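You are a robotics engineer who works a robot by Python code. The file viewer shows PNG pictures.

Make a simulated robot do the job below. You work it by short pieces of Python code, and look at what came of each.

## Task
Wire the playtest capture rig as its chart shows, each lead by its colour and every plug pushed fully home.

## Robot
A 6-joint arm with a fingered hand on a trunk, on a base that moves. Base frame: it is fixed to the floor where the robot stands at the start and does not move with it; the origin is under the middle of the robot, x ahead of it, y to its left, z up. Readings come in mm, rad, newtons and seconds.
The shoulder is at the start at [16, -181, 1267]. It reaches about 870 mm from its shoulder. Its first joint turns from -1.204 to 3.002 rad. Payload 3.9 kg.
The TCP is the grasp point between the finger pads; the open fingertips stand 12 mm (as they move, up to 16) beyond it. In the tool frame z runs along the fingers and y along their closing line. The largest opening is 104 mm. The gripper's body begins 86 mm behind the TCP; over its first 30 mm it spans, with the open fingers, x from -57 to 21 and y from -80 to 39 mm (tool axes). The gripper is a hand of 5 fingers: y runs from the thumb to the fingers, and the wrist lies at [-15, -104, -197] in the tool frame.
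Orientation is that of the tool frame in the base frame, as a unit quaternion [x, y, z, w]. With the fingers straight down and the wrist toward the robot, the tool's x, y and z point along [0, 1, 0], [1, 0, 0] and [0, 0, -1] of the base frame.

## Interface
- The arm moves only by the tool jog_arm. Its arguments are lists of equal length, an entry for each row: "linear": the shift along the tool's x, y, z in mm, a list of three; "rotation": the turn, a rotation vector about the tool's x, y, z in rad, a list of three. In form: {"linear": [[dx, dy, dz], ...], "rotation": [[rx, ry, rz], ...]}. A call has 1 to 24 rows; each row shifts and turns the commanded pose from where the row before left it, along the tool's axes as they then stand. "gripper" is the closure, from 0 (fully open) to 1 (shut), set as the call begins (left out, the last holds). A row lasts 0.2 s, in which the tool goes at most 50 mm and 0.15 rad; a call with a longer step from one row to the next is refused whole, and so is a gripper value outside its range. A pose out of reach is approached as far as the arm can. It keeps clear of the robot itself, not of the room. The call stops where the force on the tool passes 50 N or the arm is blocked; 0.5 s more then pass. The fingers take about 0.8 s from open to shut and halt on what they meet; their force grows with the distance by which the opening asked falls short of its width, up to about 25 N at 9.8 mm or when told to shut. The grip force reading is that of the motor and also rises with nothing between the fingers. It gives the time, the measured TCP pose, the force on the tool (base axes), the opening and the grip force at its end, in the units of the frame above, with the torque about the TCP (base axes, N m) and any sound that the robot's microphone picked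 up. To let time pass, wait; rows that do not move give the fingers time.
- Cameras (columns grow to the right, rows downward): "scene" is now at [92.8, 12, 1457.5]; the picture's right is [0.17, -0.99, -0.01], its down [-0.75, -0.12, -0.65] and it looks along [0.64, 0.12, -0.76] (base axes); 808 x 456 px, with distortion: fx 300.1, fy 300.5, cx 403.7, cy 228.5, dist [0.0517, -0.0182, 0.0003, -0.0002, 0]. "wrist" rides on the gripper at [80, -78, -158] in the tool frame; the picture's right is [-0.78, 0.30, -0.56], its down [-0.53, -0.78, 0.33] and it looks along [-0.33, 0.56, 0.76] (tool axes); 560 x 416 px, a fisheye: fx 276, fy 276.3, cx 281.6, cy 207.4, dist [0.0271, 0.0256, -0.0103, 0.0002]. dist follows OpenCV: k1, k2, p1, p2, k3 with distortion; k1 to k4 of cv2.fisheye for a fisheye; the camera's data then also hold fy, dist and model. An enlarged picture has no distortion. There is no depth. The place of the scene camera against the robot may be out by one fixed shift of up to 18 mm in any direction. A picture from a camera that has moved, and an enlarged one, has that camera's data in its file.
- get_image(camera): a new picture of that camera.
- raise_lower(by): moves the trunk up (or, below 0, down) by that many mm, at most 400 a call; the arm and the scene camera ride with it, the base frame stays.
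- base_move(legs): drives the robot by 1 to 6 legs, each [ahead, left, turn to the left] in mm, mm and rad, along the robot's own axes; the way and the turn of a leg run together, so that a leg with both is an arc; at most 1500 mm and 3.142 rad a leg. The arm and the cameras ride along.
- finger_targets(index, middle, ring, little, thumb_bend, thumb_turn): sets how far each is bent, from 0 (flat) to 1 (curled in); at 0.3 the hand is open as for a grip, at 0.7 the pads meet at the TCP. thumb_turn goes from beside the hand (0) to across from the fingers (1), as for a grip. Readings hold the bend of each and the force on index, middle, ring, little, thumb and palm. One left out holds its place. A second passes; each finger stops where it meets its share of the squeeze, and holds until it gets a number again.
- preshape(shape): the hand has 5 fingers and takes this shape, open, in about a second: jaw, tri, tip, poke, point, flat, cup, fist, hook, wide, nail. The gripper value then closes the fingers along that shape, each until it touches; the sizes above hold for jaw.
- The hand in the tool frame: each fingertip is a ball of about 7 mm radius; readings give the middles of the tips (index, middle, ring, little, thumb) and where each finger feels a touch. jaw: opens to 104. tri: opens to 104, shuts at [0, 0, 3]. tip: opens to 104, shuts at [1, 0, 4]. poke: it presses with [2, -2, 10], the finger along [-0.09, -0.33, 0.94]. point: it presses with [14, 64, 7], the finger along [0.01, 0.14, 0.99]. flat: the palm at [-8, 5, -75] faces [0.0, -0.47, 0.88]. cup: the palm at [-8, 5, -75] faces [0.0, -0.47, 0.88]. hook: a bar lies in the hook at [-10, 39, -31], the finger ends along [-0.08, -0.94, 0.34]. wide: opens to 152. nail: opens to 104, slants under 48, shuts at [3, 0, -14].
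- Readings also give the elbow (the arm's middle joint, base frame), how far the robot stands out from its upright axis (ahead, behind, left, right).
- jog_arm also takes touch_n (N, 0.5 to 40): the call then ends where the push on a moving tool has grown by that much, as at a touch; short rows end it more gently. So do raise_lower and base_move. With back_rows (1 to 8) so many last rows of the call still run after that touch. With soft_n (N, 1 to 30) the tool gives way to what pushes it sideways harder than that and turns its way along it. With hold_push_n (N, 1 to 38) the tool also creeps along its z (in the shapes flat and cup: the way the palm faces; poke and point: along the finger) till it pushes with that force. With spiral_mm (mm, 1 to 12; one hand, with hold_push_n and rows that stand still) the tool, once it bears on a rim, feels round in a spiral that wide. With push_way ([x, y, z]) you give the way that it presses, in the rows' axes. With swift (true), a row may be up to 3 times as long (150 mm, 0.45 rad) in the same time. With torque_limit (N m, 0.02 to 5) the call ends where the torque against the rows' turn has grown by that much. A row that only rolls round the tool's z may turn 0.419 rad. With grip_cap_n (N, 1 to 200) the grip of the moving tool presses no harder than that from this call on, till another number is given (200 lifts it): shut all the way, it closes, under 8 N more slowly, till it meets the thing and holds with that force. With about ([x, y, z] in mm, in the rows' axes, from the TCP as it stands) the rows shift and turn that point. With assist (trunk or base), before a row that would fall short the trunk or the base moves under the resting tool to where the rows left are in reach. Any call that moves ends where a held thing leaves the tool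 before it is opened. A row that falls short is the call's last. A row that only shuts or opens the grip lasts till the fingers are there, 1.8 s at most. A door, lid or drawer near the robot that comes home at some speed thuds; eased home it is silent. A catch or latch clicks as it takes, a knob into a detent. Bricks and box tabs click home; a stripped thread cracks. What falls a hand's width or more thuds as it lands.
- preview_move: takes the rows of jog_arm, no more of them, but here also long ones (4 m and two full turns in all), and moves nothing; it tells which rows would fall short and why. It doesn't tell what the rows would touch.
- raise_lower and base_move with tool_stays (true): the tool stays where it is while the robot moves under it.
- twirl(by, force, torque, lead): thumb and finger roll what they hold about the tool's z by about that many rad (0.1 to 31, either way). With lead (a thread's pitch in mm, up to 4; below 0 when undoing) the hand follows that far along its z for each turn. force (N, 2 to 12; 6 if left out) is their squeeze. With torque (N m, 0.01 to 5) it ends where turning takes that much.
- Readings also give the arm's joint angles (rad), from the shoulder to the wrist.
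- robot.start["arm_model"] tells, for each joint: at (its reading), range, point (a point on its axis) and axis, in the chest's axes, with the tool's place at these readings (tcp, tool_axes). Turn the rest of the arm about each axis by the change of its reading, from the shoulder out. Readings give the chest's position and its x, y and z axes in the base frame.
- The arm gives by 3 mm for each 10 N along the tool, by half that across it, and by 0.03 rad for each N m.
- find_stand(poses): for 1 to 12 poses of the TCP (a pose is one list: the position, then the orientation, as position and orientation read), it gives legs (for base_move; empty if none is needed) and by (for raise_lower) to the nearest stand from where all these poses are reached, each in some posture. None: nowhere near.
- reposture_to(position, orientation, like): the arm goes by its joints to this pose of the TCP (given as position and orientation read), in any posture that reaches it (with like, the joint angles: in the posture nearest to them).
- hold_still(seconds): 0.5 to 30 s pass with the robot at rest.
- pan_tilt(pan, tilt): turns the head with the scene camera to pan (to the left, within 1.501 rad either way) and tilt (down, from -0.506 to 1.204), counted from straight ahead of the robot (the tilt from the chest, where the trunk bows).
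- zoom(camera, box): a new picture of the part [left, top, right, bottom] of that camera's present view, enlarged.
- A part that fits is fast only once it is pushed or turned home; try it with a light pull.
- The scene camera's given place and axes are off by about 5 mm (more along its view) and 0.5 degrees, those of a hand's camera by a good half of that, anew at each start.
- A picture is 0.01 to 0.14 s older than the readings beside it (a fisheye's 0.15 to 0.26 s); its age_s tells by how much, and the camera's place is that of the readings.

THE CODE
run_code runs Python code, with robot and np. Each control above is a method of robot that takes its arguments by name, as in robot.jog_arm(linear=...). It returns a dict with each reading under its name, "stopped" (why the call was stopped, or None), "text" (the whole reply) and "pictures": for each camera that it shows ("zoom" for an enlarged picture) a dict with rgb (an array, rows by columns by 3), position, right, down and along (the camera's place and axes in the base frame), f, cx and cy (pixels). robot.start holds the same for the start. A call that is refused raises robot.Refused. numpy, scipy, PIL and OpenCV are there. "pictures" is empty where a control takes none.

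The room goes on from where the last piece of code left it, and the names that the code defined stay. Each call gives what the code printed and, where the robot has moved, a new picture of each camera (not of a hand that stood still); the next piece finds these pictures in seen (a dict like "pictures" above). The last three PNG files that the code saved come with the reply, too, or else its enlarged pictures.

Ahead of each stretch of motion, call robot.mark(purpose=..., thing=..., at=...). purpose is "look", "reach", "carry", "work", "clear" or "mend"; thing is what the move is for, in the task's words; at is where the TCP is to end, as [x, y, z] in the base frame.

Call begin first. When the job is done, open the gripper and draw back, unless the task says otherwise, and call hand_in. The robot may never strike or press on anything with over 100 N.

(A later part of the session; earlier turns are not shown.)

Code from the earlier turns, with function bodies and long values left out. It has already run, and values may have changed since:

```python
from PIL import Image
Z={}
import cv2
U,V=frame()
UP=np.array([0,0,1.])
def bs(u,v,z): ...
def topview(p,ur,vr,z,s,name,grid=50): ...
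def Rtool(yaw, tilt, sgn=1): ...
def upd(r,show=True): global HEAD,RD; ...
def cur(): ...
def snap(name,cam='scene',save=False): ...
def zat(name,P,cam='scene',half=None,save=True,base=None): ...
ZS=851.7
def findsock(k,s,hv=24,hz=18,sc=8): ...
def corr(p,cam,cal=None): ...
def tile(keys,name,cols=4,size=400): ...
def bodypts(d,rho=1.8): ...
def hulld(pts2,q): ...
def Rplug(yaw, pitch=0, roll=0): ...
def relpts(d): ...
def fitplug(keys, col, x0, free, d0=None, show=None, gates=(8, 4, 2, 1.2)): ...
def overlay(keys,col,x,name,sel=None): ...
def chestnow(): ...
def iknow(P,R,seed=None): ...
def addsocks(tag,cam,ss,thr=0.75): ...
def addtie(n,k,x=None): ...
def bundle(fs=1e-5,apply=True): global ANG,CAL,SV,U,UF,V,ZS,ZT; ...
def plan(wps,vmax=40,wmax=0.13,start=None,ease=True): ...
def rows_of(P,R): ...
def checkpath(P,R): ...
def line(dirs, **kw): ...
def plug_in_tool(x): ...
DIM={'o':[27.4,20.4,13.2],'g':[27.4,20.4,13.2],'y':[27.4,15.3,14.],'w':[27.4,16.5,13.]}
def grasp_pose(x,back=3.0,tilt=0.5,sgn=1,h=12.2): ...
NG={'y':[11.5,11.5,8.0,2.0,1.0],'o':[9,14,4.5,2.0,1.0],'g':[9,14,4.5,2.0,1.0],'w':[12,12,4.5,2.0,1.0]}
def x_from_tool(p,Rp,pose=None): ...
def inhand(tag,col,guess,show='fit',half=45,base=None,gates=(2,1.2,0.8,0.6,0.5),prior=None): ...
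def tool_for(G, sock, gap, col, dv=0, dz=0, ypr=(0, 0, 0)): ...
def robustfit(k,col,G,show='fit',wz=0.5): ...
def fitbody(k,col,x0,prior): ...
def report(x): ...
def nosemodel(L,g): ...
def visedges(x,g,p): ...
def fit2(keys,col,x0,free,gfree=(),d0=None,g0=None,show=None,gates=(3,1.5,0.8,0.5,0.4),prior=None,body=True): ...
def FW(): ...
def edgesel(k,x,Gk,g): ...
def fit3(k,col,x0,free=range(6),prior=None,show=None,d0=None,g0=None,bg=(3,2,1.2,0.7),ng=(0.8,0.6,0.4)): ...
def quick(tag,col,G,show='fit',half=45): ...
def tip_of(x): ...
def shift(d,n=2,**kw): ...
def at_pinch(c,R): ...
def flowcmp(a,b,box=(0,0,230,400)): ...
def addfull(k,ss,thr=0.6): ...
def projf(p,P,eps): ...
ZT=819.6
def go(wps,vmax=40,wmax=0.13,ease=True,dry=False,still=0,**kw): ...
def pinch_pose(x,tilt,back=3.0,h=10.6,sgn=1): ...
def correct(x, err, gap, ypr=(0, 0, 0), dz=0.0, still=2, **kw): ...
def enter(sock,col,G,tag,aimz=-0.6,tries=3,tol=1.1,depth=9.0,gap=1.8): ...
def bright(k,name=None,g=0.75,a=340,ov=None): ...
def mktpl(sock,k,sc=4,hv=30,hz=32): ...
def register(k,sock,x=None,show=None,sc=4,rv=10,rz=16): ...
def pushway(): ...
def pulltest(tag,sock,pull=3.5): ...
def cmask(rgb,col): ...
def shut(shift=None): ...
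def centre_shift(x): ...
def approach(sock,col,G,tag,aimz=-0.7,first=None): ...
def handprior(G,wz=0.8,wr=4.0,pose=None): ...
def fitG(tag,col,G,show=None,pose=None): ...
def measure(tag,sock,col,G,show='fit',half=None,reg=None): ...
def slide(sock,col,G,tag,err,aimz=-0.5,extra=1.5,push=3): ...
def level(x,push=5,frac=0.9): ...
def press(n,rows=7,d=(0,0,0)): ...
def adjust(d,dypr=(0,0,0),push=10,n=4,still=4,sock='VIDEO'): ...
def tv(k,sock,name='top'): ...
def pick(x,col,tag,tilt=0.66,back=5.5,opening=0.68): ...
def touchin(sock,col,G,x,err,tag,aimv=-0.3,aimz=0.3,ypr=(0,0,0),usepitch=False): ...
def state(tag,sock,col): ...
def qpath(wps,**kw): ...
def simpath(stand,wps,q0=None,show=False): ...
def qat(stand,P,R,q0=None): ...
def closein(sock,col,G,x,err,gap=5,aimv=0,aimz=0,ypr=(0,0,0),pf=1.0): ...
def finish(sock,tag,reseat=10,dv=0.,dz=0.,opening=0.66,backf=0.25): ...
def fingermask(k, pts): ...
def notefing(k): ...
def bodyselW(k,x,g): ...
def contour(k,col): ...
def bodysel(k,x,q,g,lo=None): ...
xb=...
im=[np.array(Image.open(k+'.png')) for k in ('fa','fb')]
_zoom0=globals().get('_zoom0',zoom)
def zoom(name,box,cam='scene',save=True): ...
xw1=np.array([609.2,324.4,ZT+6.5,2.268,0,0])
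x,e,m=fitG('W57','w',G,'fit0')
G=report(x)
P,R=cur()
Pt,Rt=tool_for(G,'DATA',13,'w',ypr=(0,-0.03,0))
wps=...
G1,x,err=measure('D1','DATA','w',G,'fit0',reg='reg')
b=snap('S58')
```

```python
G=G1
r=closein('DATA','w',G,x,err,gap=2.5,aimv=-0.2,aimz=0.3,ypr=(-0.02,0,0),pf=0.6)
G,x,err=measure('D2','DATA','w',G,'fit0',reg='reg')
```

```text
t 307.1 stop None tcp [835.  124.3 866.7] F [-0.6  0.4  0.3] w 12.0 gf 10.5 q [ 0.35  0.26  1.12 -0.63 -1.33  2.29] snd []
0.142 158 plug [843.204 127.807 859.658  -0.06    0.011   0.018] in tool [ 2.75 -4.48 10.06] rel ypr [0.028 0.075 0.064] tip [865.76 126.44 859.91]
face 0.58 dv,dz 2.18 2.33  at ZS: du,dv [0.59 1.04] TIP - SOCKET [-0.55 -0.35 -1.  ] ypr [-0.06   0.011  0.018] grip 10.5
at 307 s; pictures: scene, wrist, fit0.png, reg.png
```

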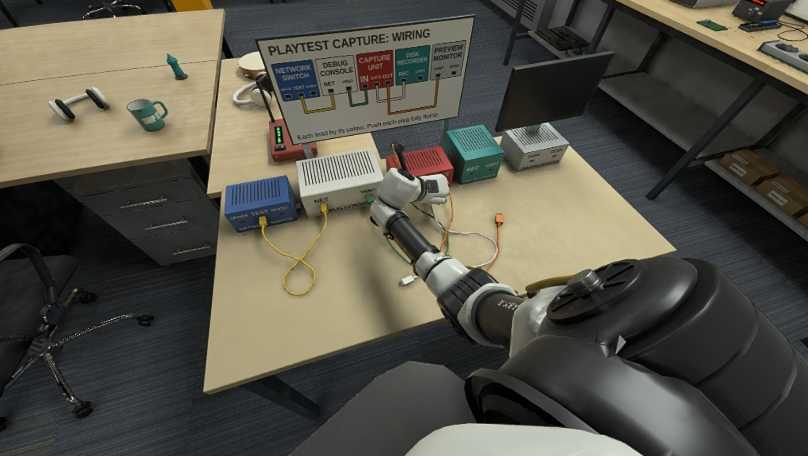

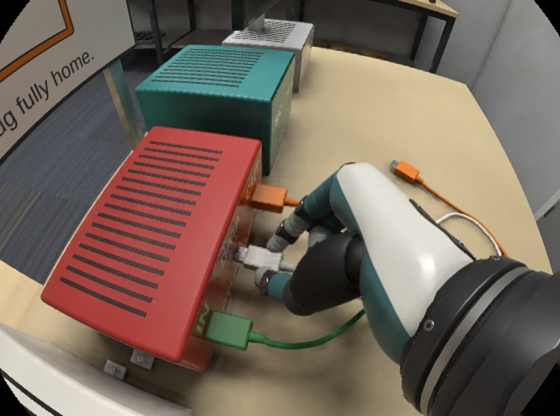

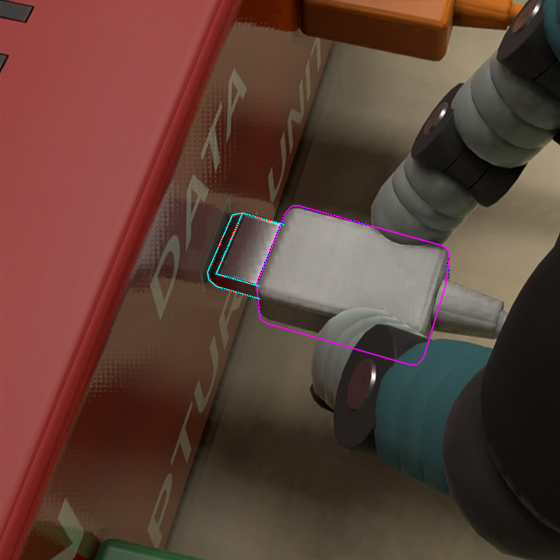

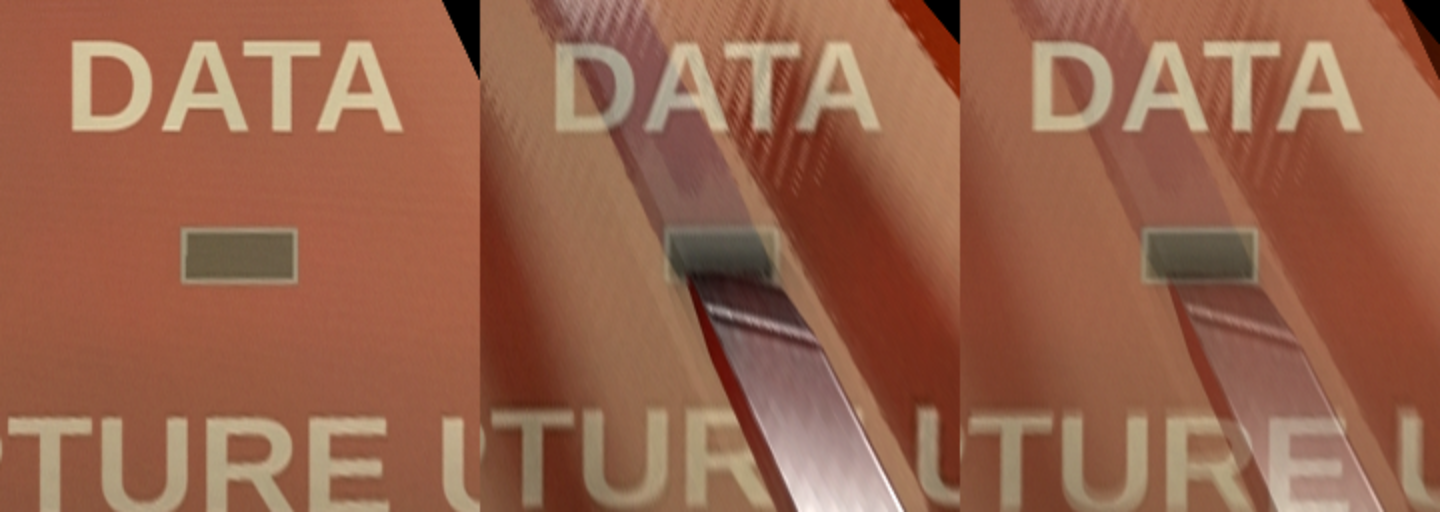

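```python
robot.mark(purpose='work',thing='white plug into DATA',at=(cur()[0]+10*U).tolist())
r=adjust((0,0.3,2.4),(0.04,0,0),push=2,n=4,still=3,sock='DATA')
G1,x,err=measure('D3','DATA','w',G,'fit0',reg='reg')
```

```text
t 308.7 stop None tcp [835.2 124.6 868.9] F [-1.6 -0.1  0. ] w 12.0 gf 10.8 q [ 0.33  0.28  1.15 -0.61 -1.31  2.25] snd []
moved [0.2 0.3 2.2] meanF [-1.8 -0.1 -0.3] torque [ 0.03 -0.01 -0.02]
0.157 152 plug [843.016 127.237 861.854  -0.031  -0.1    -0.017] in tool [ 2.55 -3.29  9.98] rel ypr [0.021 0.184 0.026] tip [865.49 126.54 859.6 ]
face 0.64 dv,dz 1.37 1.13  at ZS: du,dv [0.3  0.84] TIP - SOCKET [-0.53 -0.05 -1.31] ypr [-0.031 -0.1   -0.017] grip 10.8
at 309 s; pictures: scene, wrist, fit0.png, reg.png
```

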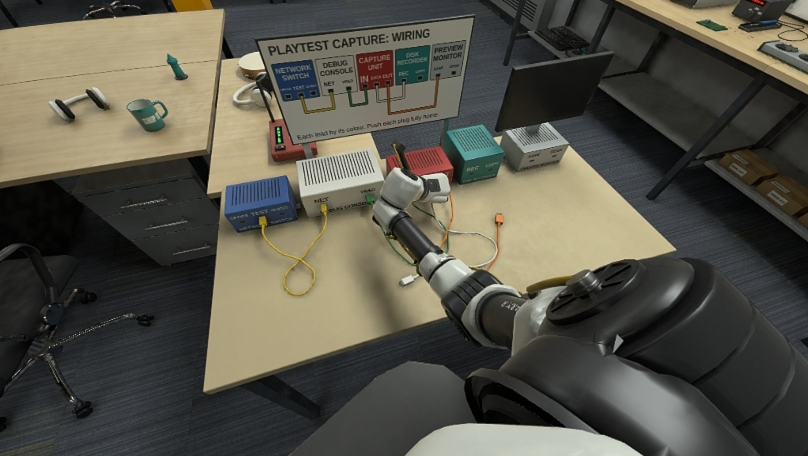

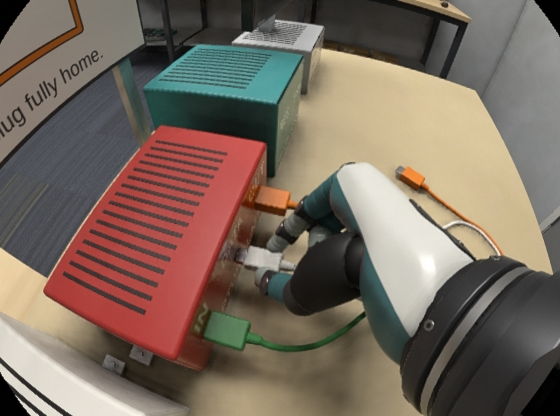

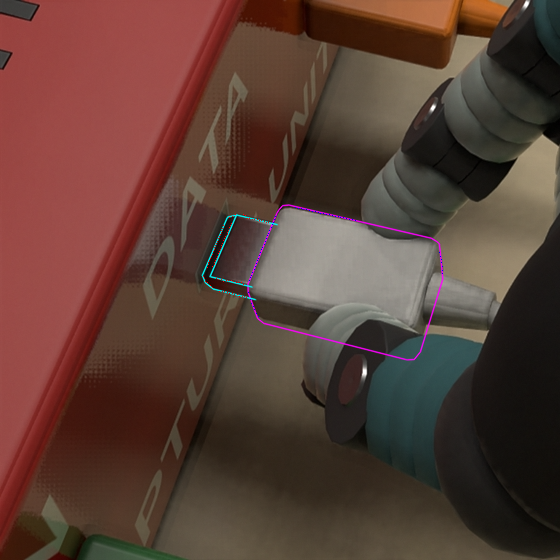

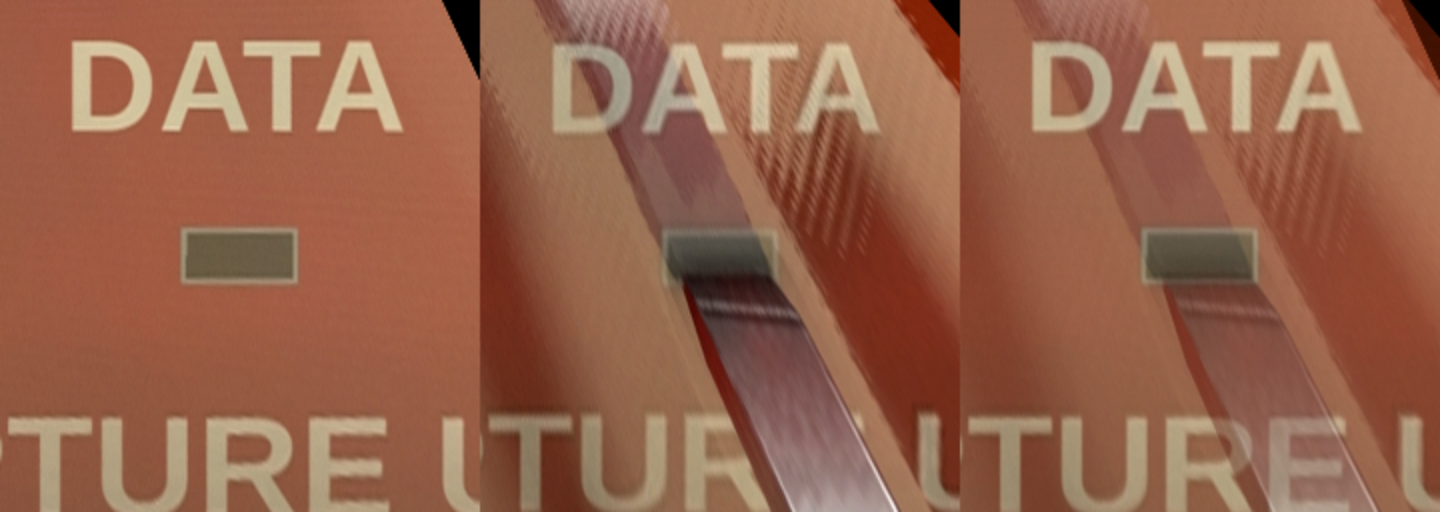

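```python
G=G1;G=(G[0]+np.array([-0.75,0.75,1.7]),G[1])
P,R=cur();tip=bs(*tip_of(x));dR=Rplug(0,0.05,0)@Rplug(0).T
robot.mark(purpose='mend',thing='white plug into DATA',at=(P-2*U+3*UP).tolist())
L,W=rows_of(np.array([P,P-2.4*U,tip+dR@(P-tip)-2.4*U+3.0*UP]),np.array([R,R,dR@R]))
r=upd(robot.jog_arm(linear=L+[[0,0,0]]*2,rotation=W+[[0,0,0]]*2))
G,x,err=measure('D4','DATA','w',G,'fit0',reg='reg')
```

```text
t 309.8 stop None tcp [832.4 124.8 871.3] F [0.4 0.4 0.7] w 12.0 gf 11.4 q [ 0.29  0.28  1.19 -0.64 -1.29  2.3 ] snd []
0.129 142 plug [841.71  127.701 863.469  -0.043   0.021  -0.012] in tool [ 2.72 -3.67 11.62] rel ypr [0.005 0.119 0.027] tip [864.28 126.73 863.93]
face 0.68 dv,dz 1.95 0.69  at ZS: du,dv [0.23 1.63] TIP - SOCKET [-1.67 -0.65  3.03] ypr [-0.043  0.021 -0.012] grip 11.4
at 310 s; pictures: scene, wrist, fit0.png, reg.png
```

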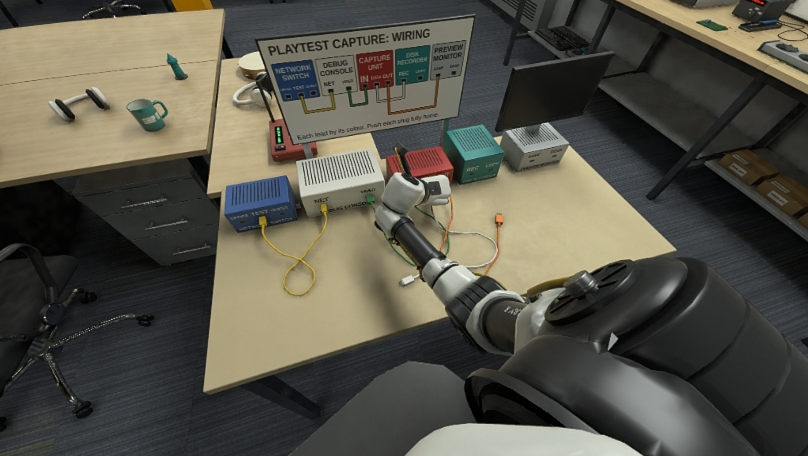

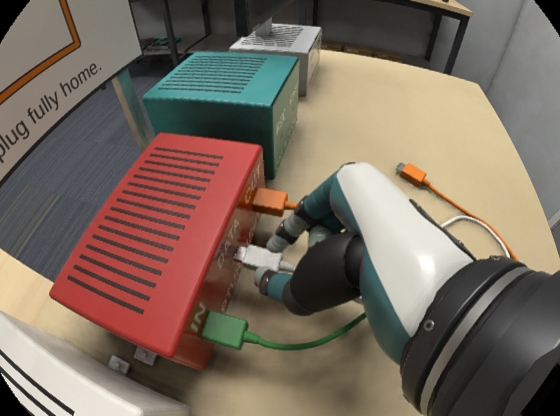

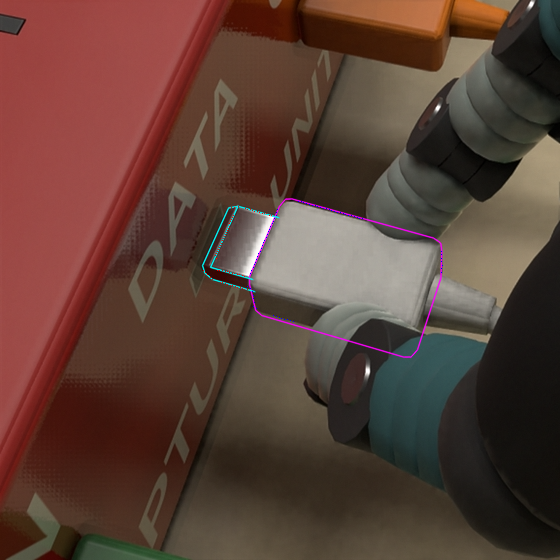

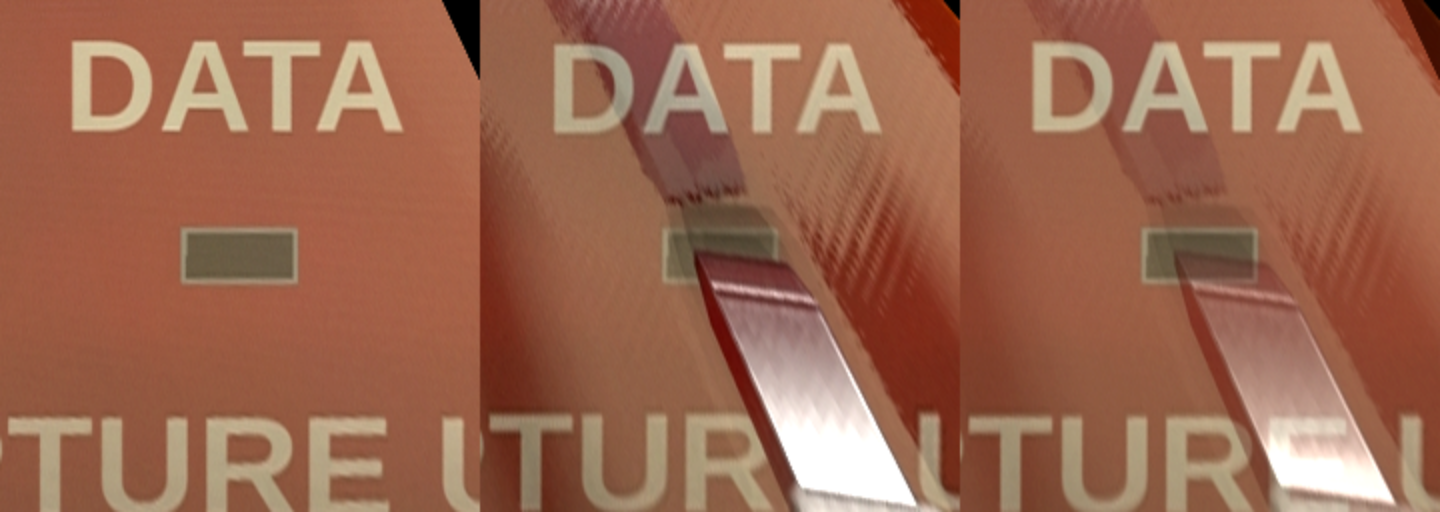

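```python
robot.mark(purpose='work',thing='white plug into DATA',at=(cur()[0]+11*U-2.6*UP).tolist())
r=line([bs(0,0.25,-1.3)]*2+[0*UP]*2)
G,x,err=measure('D5','DATA','w',G,'fit0',reg='reg')
```

```text
t 310.9 stop None tcp [833.1 125.3 869.5] F [-1.2  0.5 -0.4] w 12.0 gf 12.1 q [ 0.3   0.27  1.18 -0.64 -1.28  2.31] snd []
0.126 160 plug [841.517 128.737 861.138  -0.044   0.066   0.031] in tool [ 1.68 -4.19 11.48] rel ypr [0.002 0.073 0.07 ] tip [864.05 127.74 862.64]
face 0.69 dv,dz 1.15 -0.81  at ZS: du,dv [-0.27  1.54] TIP - SOCKET [-1.42  0.45  1.73] ypr [-0.044  0.066  0.031] grip 12.1
at 311 s; pictures: scene, wrist, fit0.png, reg.png
```

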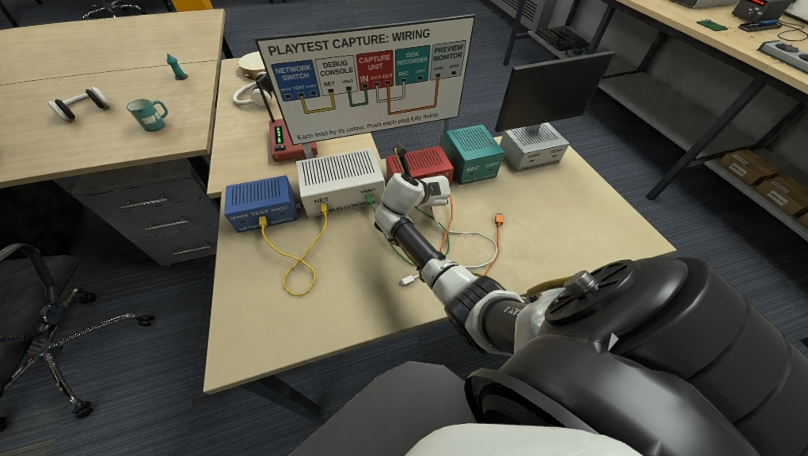

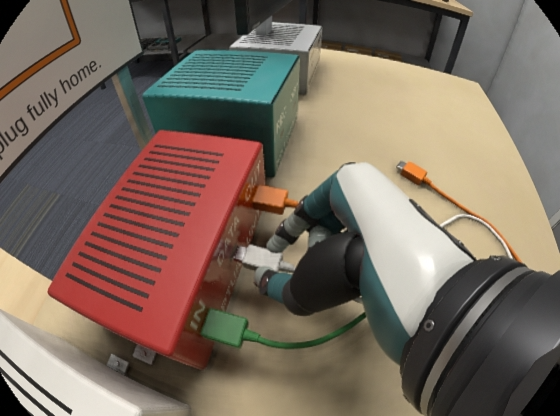

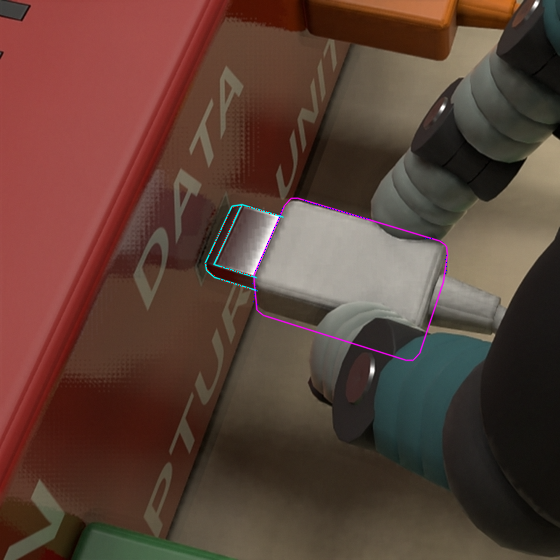

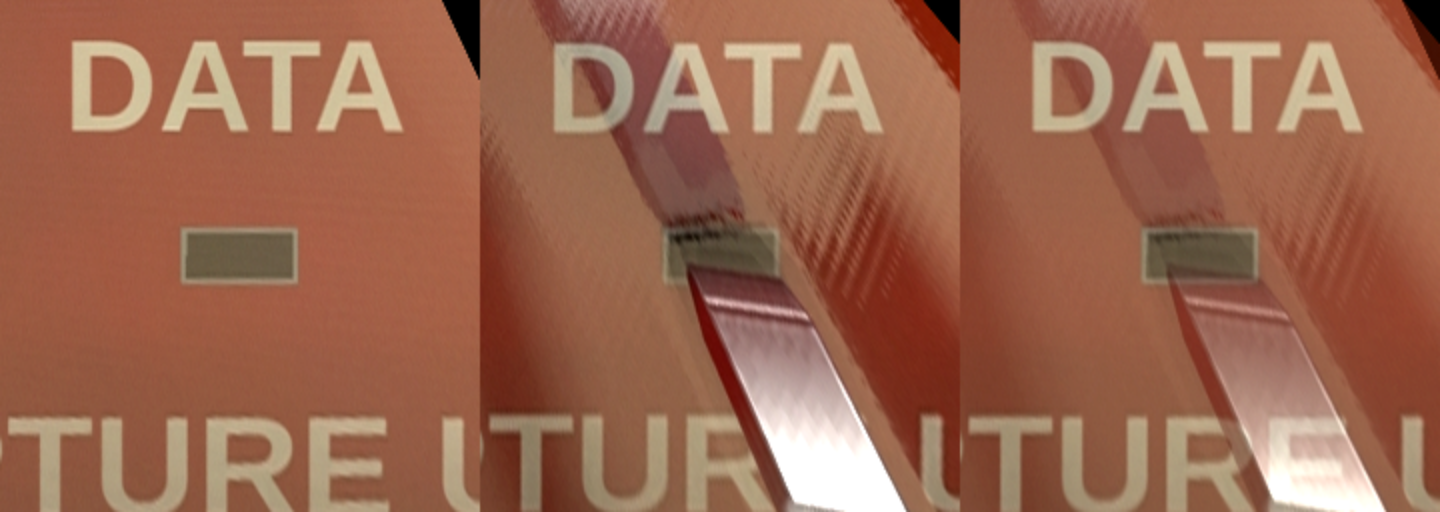

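```python
r=line([0.9*U-0.03*UP]*7+[0*UP]*2,touch_n=2.5)
G1,x,err=measure('D6','DATA','w',G,'fit0',reg='reg')
```

```text
t 312.8 stop stopped in row 7: the force on the tool changed by as much as was asked; the commanded pose now lies on the row's line, as far along as the tool got tcp [836.5 124.1 868.1] F [ 0.3 -0.9  0.4] w 10.9 gf 17.3 q [ 0.31  0.27  1.16 -0.64 -1.27  2.31] snd []
0.187 160 plug [846.878 127.368 860.059   0.067   0.061  -0.092] in tool [ 3.47 -4.1  12.44] rel ypr [ 0.114  0.075 -0.037] tip [869.38 128.88 861.44]
face 0.51 dv,dz 5.09 4.31  at ZS: du,dv [1.35 3.07] TIP - SOCKET [2.3  0.06 0.53] ypr [ 0.067  0.061 -0.092] grip 17.3
at 313 s; pictures: scene, wrist, fit0.png, reg.png
```

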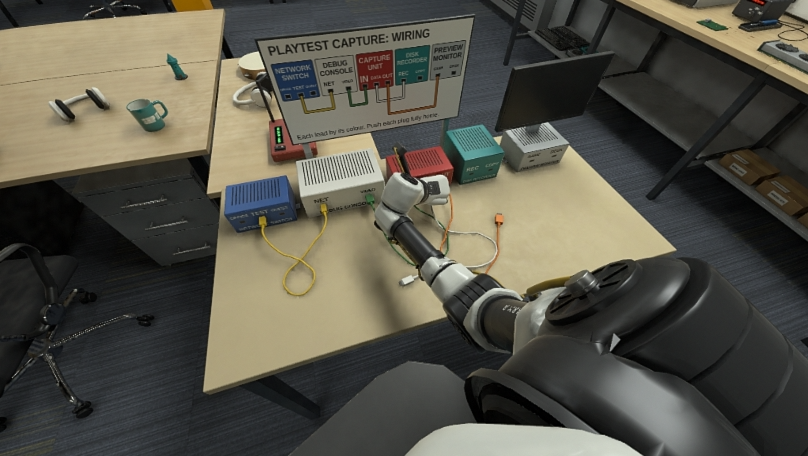

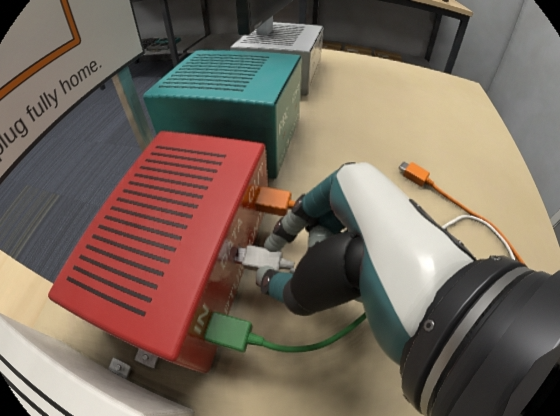

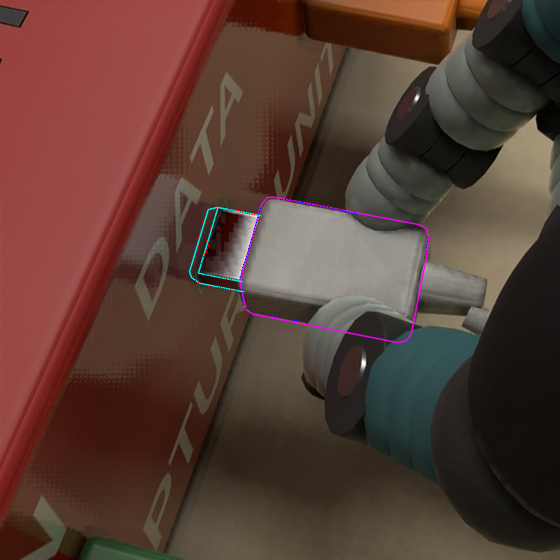

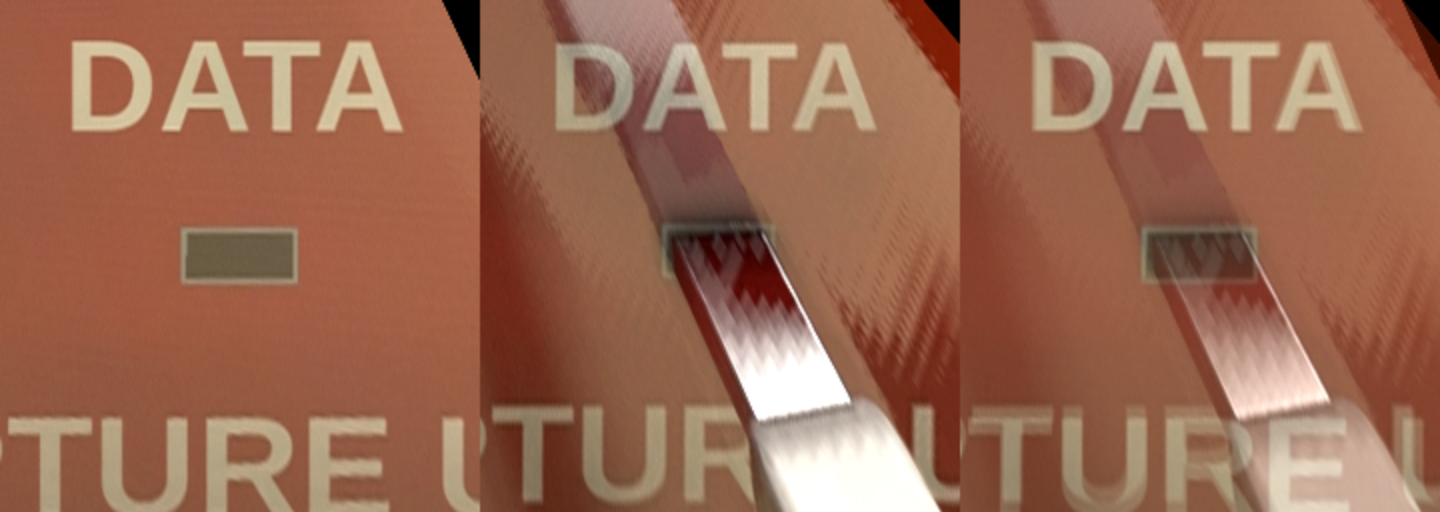

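```python
r=adjust((0,2.2,0.3),push=7,n=3,still=3,sock='DATA')
state('D7','DATA','w')
```

```text
t 314.6 stop None tcp [837.9 126.7 868.3] F [-5.  -1.3  0. ] w 10.0 gf 25.0 q [ 0.32  0.27  1.14 -0.65 -1.27  2.31] snd []
moved [1.5 2.6 0.2] meanF [-5.3 -1.   0.5] torque [ 0.    0.   -0.06]
[0.9, 12.5, 3.9] [0.7, -14.0, 1.8] [23.9, 0.0, 0.0, 0.1, 22.9, 0.1]
at 315 s; pictures: scene, wrist, top.png
```

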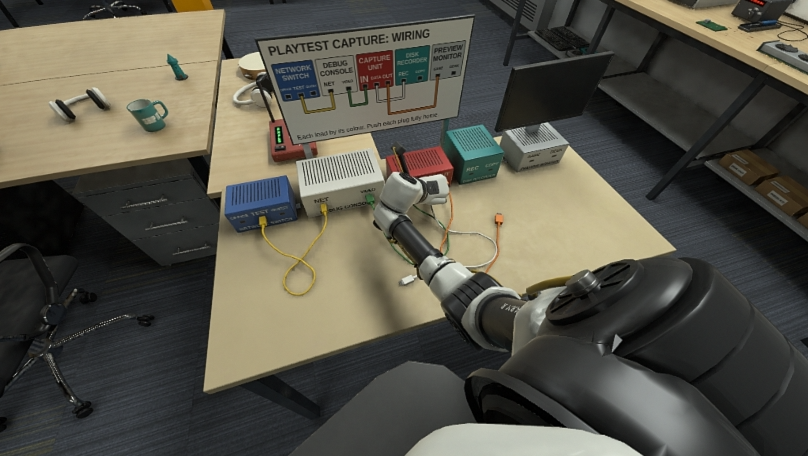

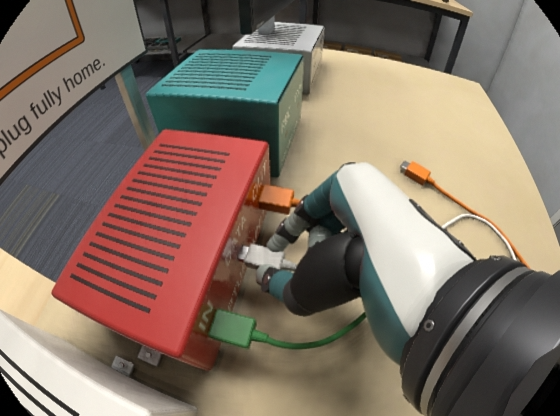

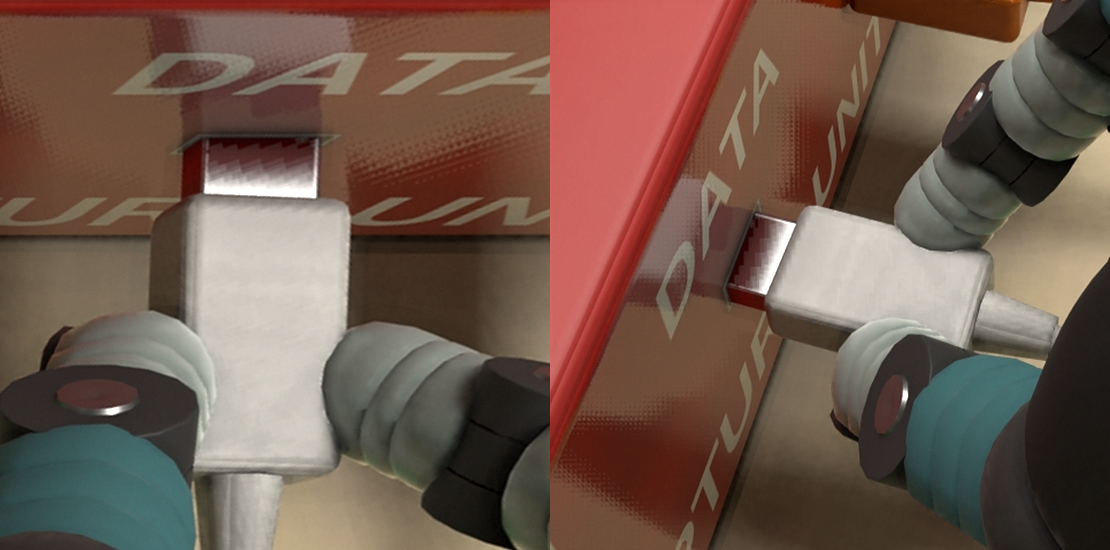

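```python
r=press(19,rows=8,d=(0,0.3,0))
state('D8','DATA','w')
```

```text
t 316.7 stop None tcp [845.8 125.2 867.6] F [-15.1  -0.7   2.6] w 10.6 gf 25.0 q [ 0.36  0.27  1.08 -0.65 -1.25  2.32] snd ['heard: snap']
moved [ 7.9 -1.5 -0.7] meanF [-12.2  -1.3   1.5] torque [ 0.03 -0.01 -0.03]
[0.9, 12.5, 3.9] [-1.3, -12.9, 2.0] [26.1, 0.0, 0.0, 0.1, 25.4, 0.0]
at 317 s; pictures: scene, wrist, top.png
```

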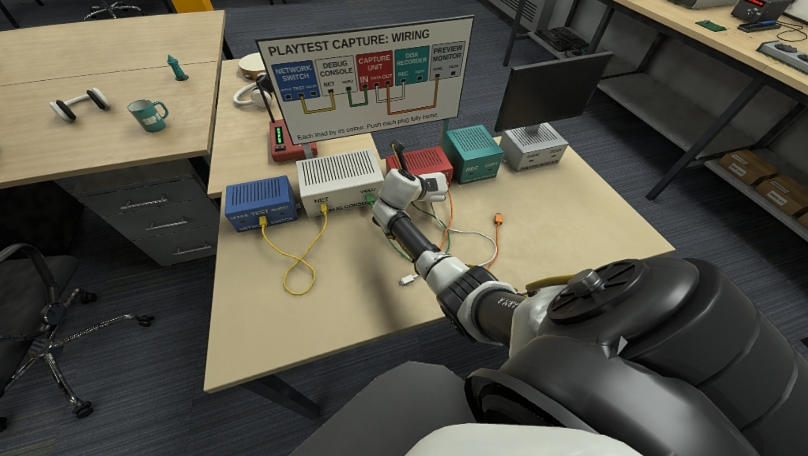

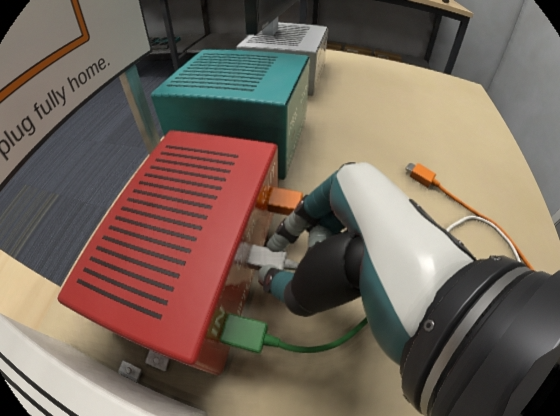

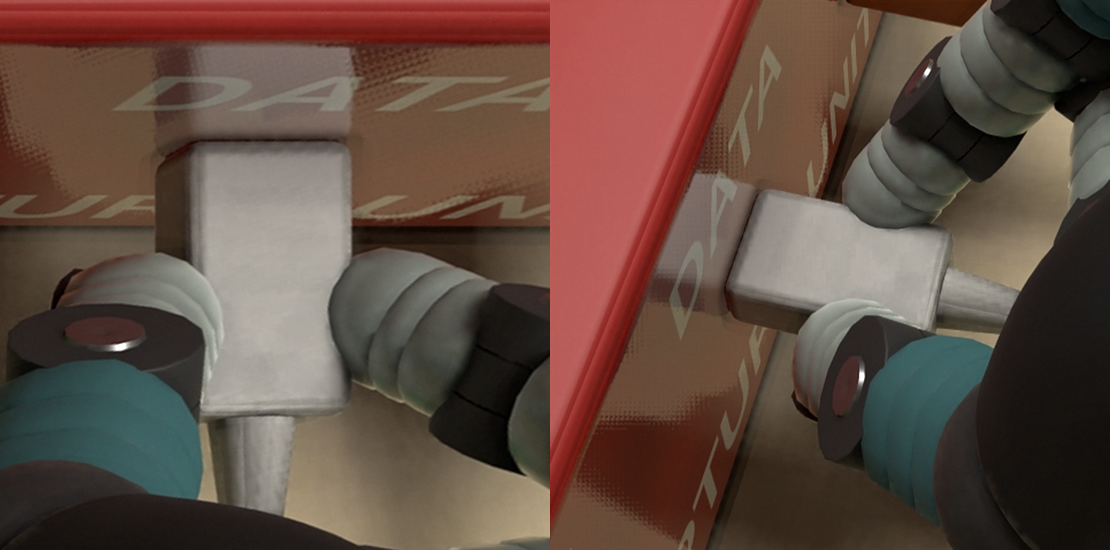

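```python
finish('DATA','D9',reseat=11,backf=0.4,opening=0.71)
b=snap('S59')
zat('S59w',bs(590,265,ZT+6),'scene',half=36,base=b,save=False)
topview('S59w',(550,640),(210,320),ZT+13,7,'tv',grid=10)
```

```text
t 318.2 stop None tcp [840.6 126.9 867.4] F [ 5.4 -0.  -1.7] w 10.6 gf 25.0 q [ 0.32  0.27  1.14 -0.65 -1.26  2.31] snd []
moved [-5.2  1.7 -0.2] mean F [ 0.3 -1.6 -0.7]
t 319.8 stop None tcp [844.8 126.  868.3] F [-11.1  -1.9   1.4] w 10.4 gf 25.2 q [ 0.36  0.27  1.09 -0.65 -1.25  2.32] snd []
moved [ 4.2 -0.9  0.9] meanF [-7.1 -1.   0.9] torque [-0.04 -0.01 -0.07]
t 321.7 stop None tcp [846.3 125.  868.4] F [-0.4  0.2 -0.1] w 28.8 gf 0.1 q [ 0.35  0.27  1.11 -0.65 -1.26  2.31] snd []
at 322 s; pictures: scene, wrist, top.png, tv.png
```

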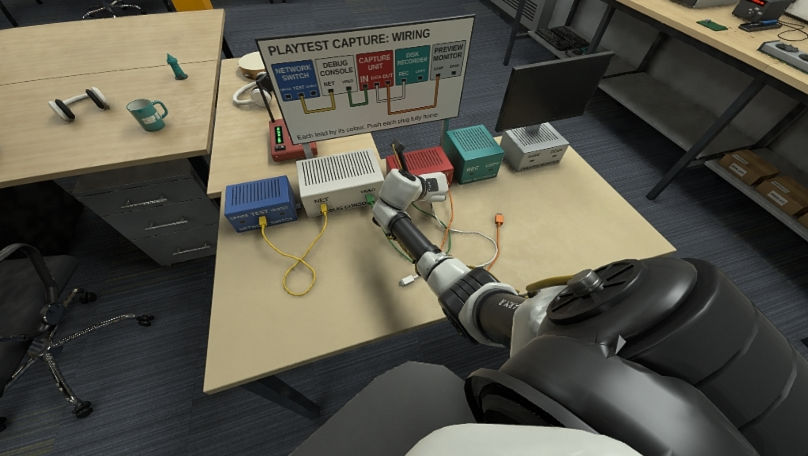

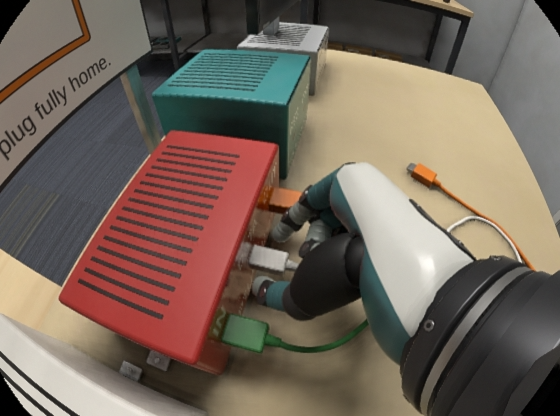

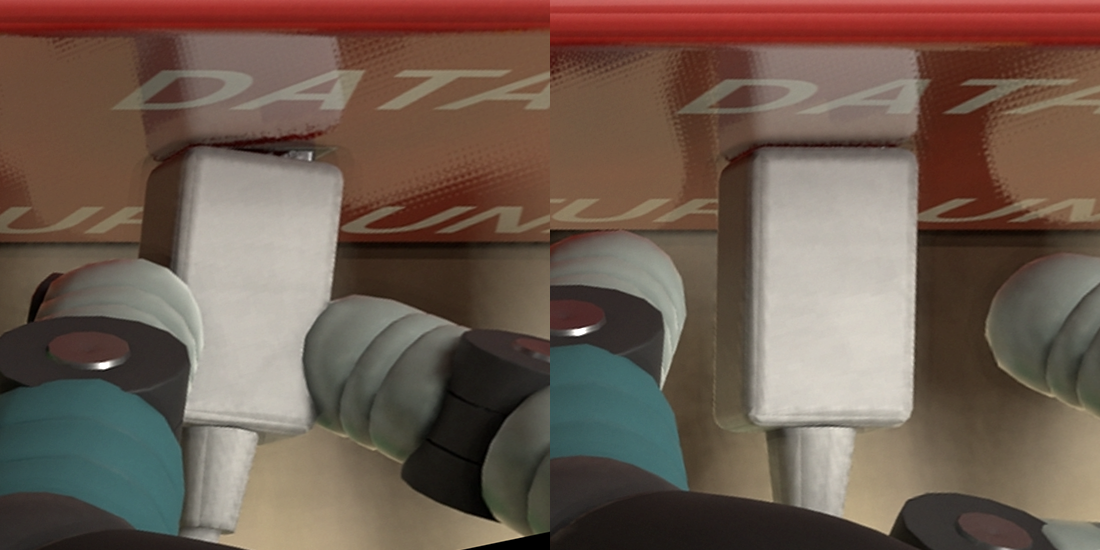

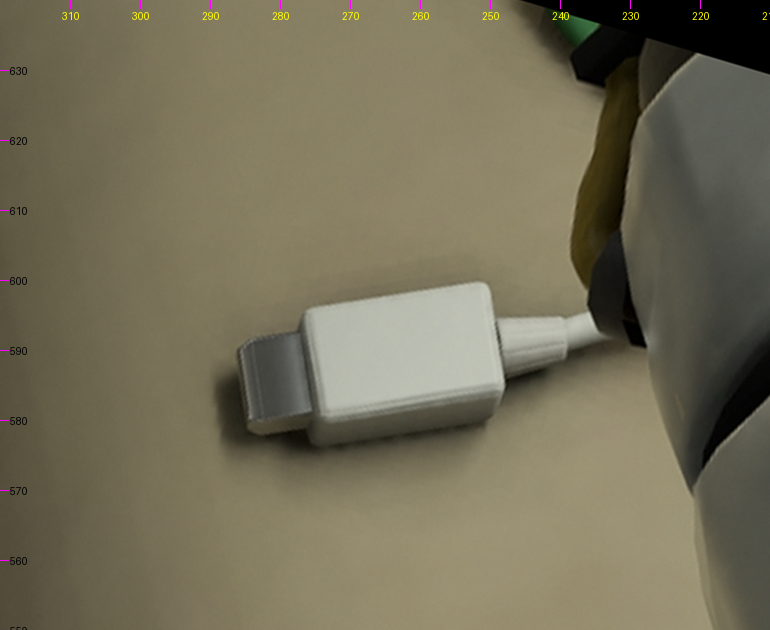

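```python
xw2,e,m=fit3('S59w','w',[590,262.3,ZT+6.5,1.72,0,0],free=[0,1,3],bg=(3,2,1.2,0.7),ng=());xw2=xw2[:6];print(xw2,e,m)
Pg,Rg=pinch_pose(xw2,0.66,back=4.5,h=11.6)
P,R=cur()
r=go([(P+24*UP-13*U,R)],vmax=24,gripper=0.71,ease=False)
robot.mark(purpose='reach',thing='white plug w2',at=Pg.tolist())
wps=[(bs(800,135,ZS+65),Rtool(0.2,0.64,1)),(bs(690,200,ZT+110),Rtool(1.05,0.62,1)),(Pg+55*UP+14*U-8*V,Rtool(1.62,0.66,1)),(Pg+32*UP,Rg)]
r=go(wps,vmax=40,wmax=0.145,still=2)
zat('W60',bs(*xw2[:3]),'wrist',half=55,base=FW(),save=False)
x,e,m=fit3('W60','w',xw2,free=[0,1,3],bg=(3,2,1.2,0.7),ng=(0.8,0.6,0.4),show='fit1');print(x[:6],e,m)
b=snap('S60');zat('S60a',bs(680,120,ZT),'scene',half=90,base=b)
```

```text
[590.778 261.981 826.1     1.727   0.      0.   ] 0.112 114
t 322.6 stop None tcp [831.6 127.1 892.7] F [ 0.6 -0.1  0.9] w 28.7 gf 0.1 q [ 0.3   0.28  1.26 -0.62 -1.35  2.25] snd []
t 326.7 stop None tcp [593.1 253.5 864.9] F [-0.3  0.8  0.5] w 28.7 gf 0.1 q [-0.63  0.83  2.07  0.77 -0.42  0.76] snd []
[591.458 260.345 826.1     1.72    0.      0.   ] 0.159 164
at 327 s; pictures: scene, wrist, fit1.png, S60a.png
```

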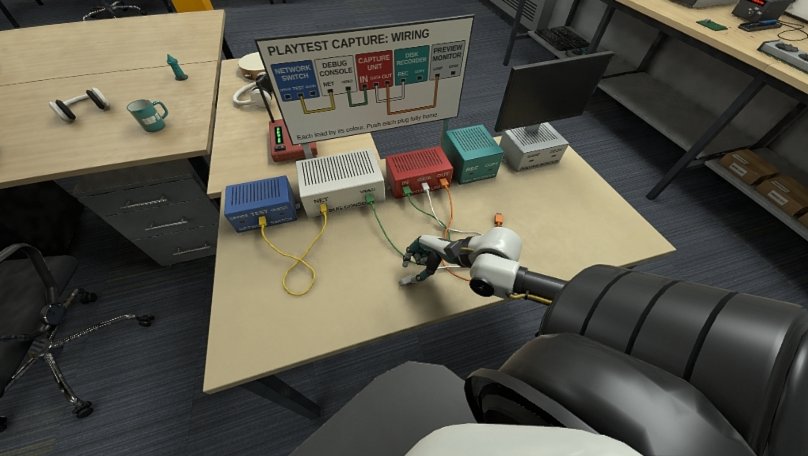

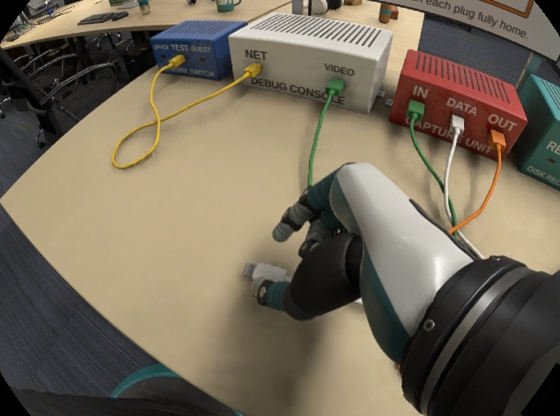

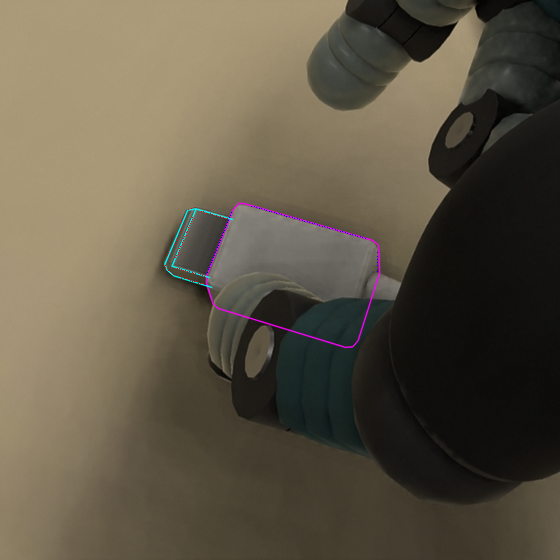

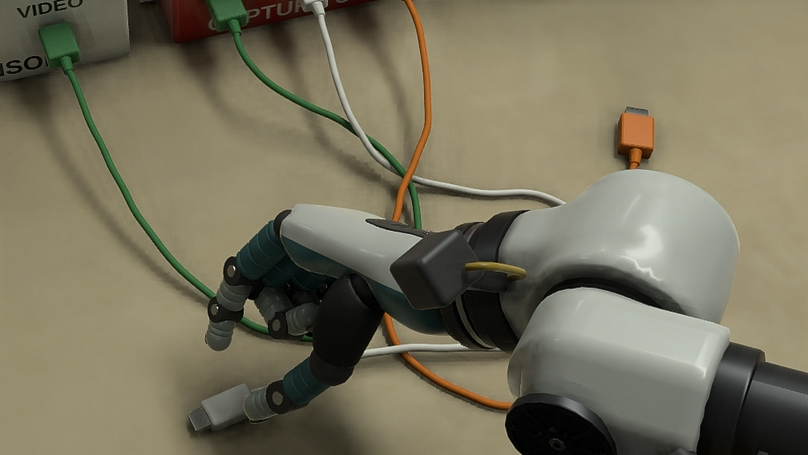

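```python
xw2=x[:6].copy()
G,x=pick(xw2,'w','W61',tilt=0.66,back=4.5,opening=0.71)
zat('W62',bs(*xw2[:3]),'wrist',half=45,base=FW(),save=False)
x,e,m=fitG('W62','w',G,'fit0');print(e,m);G=report(x)
P,R=cur()
Pt,Rt=tool_for(G,'REC',13,'w',ypr=(0,-0.03,0))
wps=[(P+25*UP+3*U,R),(bs(660,215,ZT+75),Rtool(1.2,0.66,1)),(bs(735,120,ZT+100),Rtool(0.45,0.66,1)),(bs(785,25,ZT+90),Rtool(0.05,0.66,1)),(Pt-14*U+14*UP+6*V,Rt),(Pt,Rt)]
go(wps,vmax=32,wmax=0.14,dry=True)
```

```text
t 328.0 stop None tcp [593.6 254.3 834.7] F [ 0.  -0.3 -0.5] w 28.7 gf 0.1 q [-0.57  0.73  2.    0.87 -0.46  0.58] snd []
t 329.3 stop stopped in row 4: the force on the tool changed by as much as was asked; the commanded pose now lies on the row's line, as far along as the tool got tcp [594.4 254.1 832.9] F [-0.5 -0.5  1.2] w 31.6 gf 0.1 q [-0.57  0.72  1.99  0.88 -0.47  0.57] snd []
pinch height 10.90581098920427 [0.0, 0.0, 0.1, 0.1, 0.1, 0.1] None
[591.624 259.919 826.1     1.712   0.      0.   ] 0.177 190
[ 0.676 -1.839  9.139] [ 0.01  -0.    -0.007]
t 331.7 stop None tcp [592.4 252.4 831. ] F [0.1 1.2 1. ] w 11.6 gf 10.7 q [-0.57  0.72  1.99  0.88 -0.46  0.57] snd []
[1.9, 12.3, 4.3] [0.0, -15.3, 3.2] [[0.8, 6.6, 3.5], None, None, None, [-0.7, -9.8, 3.4]] [11.3, 0.0, 0.0, 0.0, 11.7, 0.0]
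0.145 141
plug [589.057 259.617 825.239   1.732   0.008   0.046] in tool [ 2.53 -2.14  9.26] rel ypr [0.009 0.152 0.044] tip [585.43 281.92 825.41]
rows 17 margins [0.54 0.5  0.45 0.45 0.47 0.48 0.49 0.5  0.51 0.54 0.58 0.65 0.74 0.73 0.69 0.7  0.72 0.72] [ 0.142  0.601  0.     1.155 -0.307 -1.082  2.281]
at 332 s; pictures: scene, wrist, fit1.png, fit0.png
```

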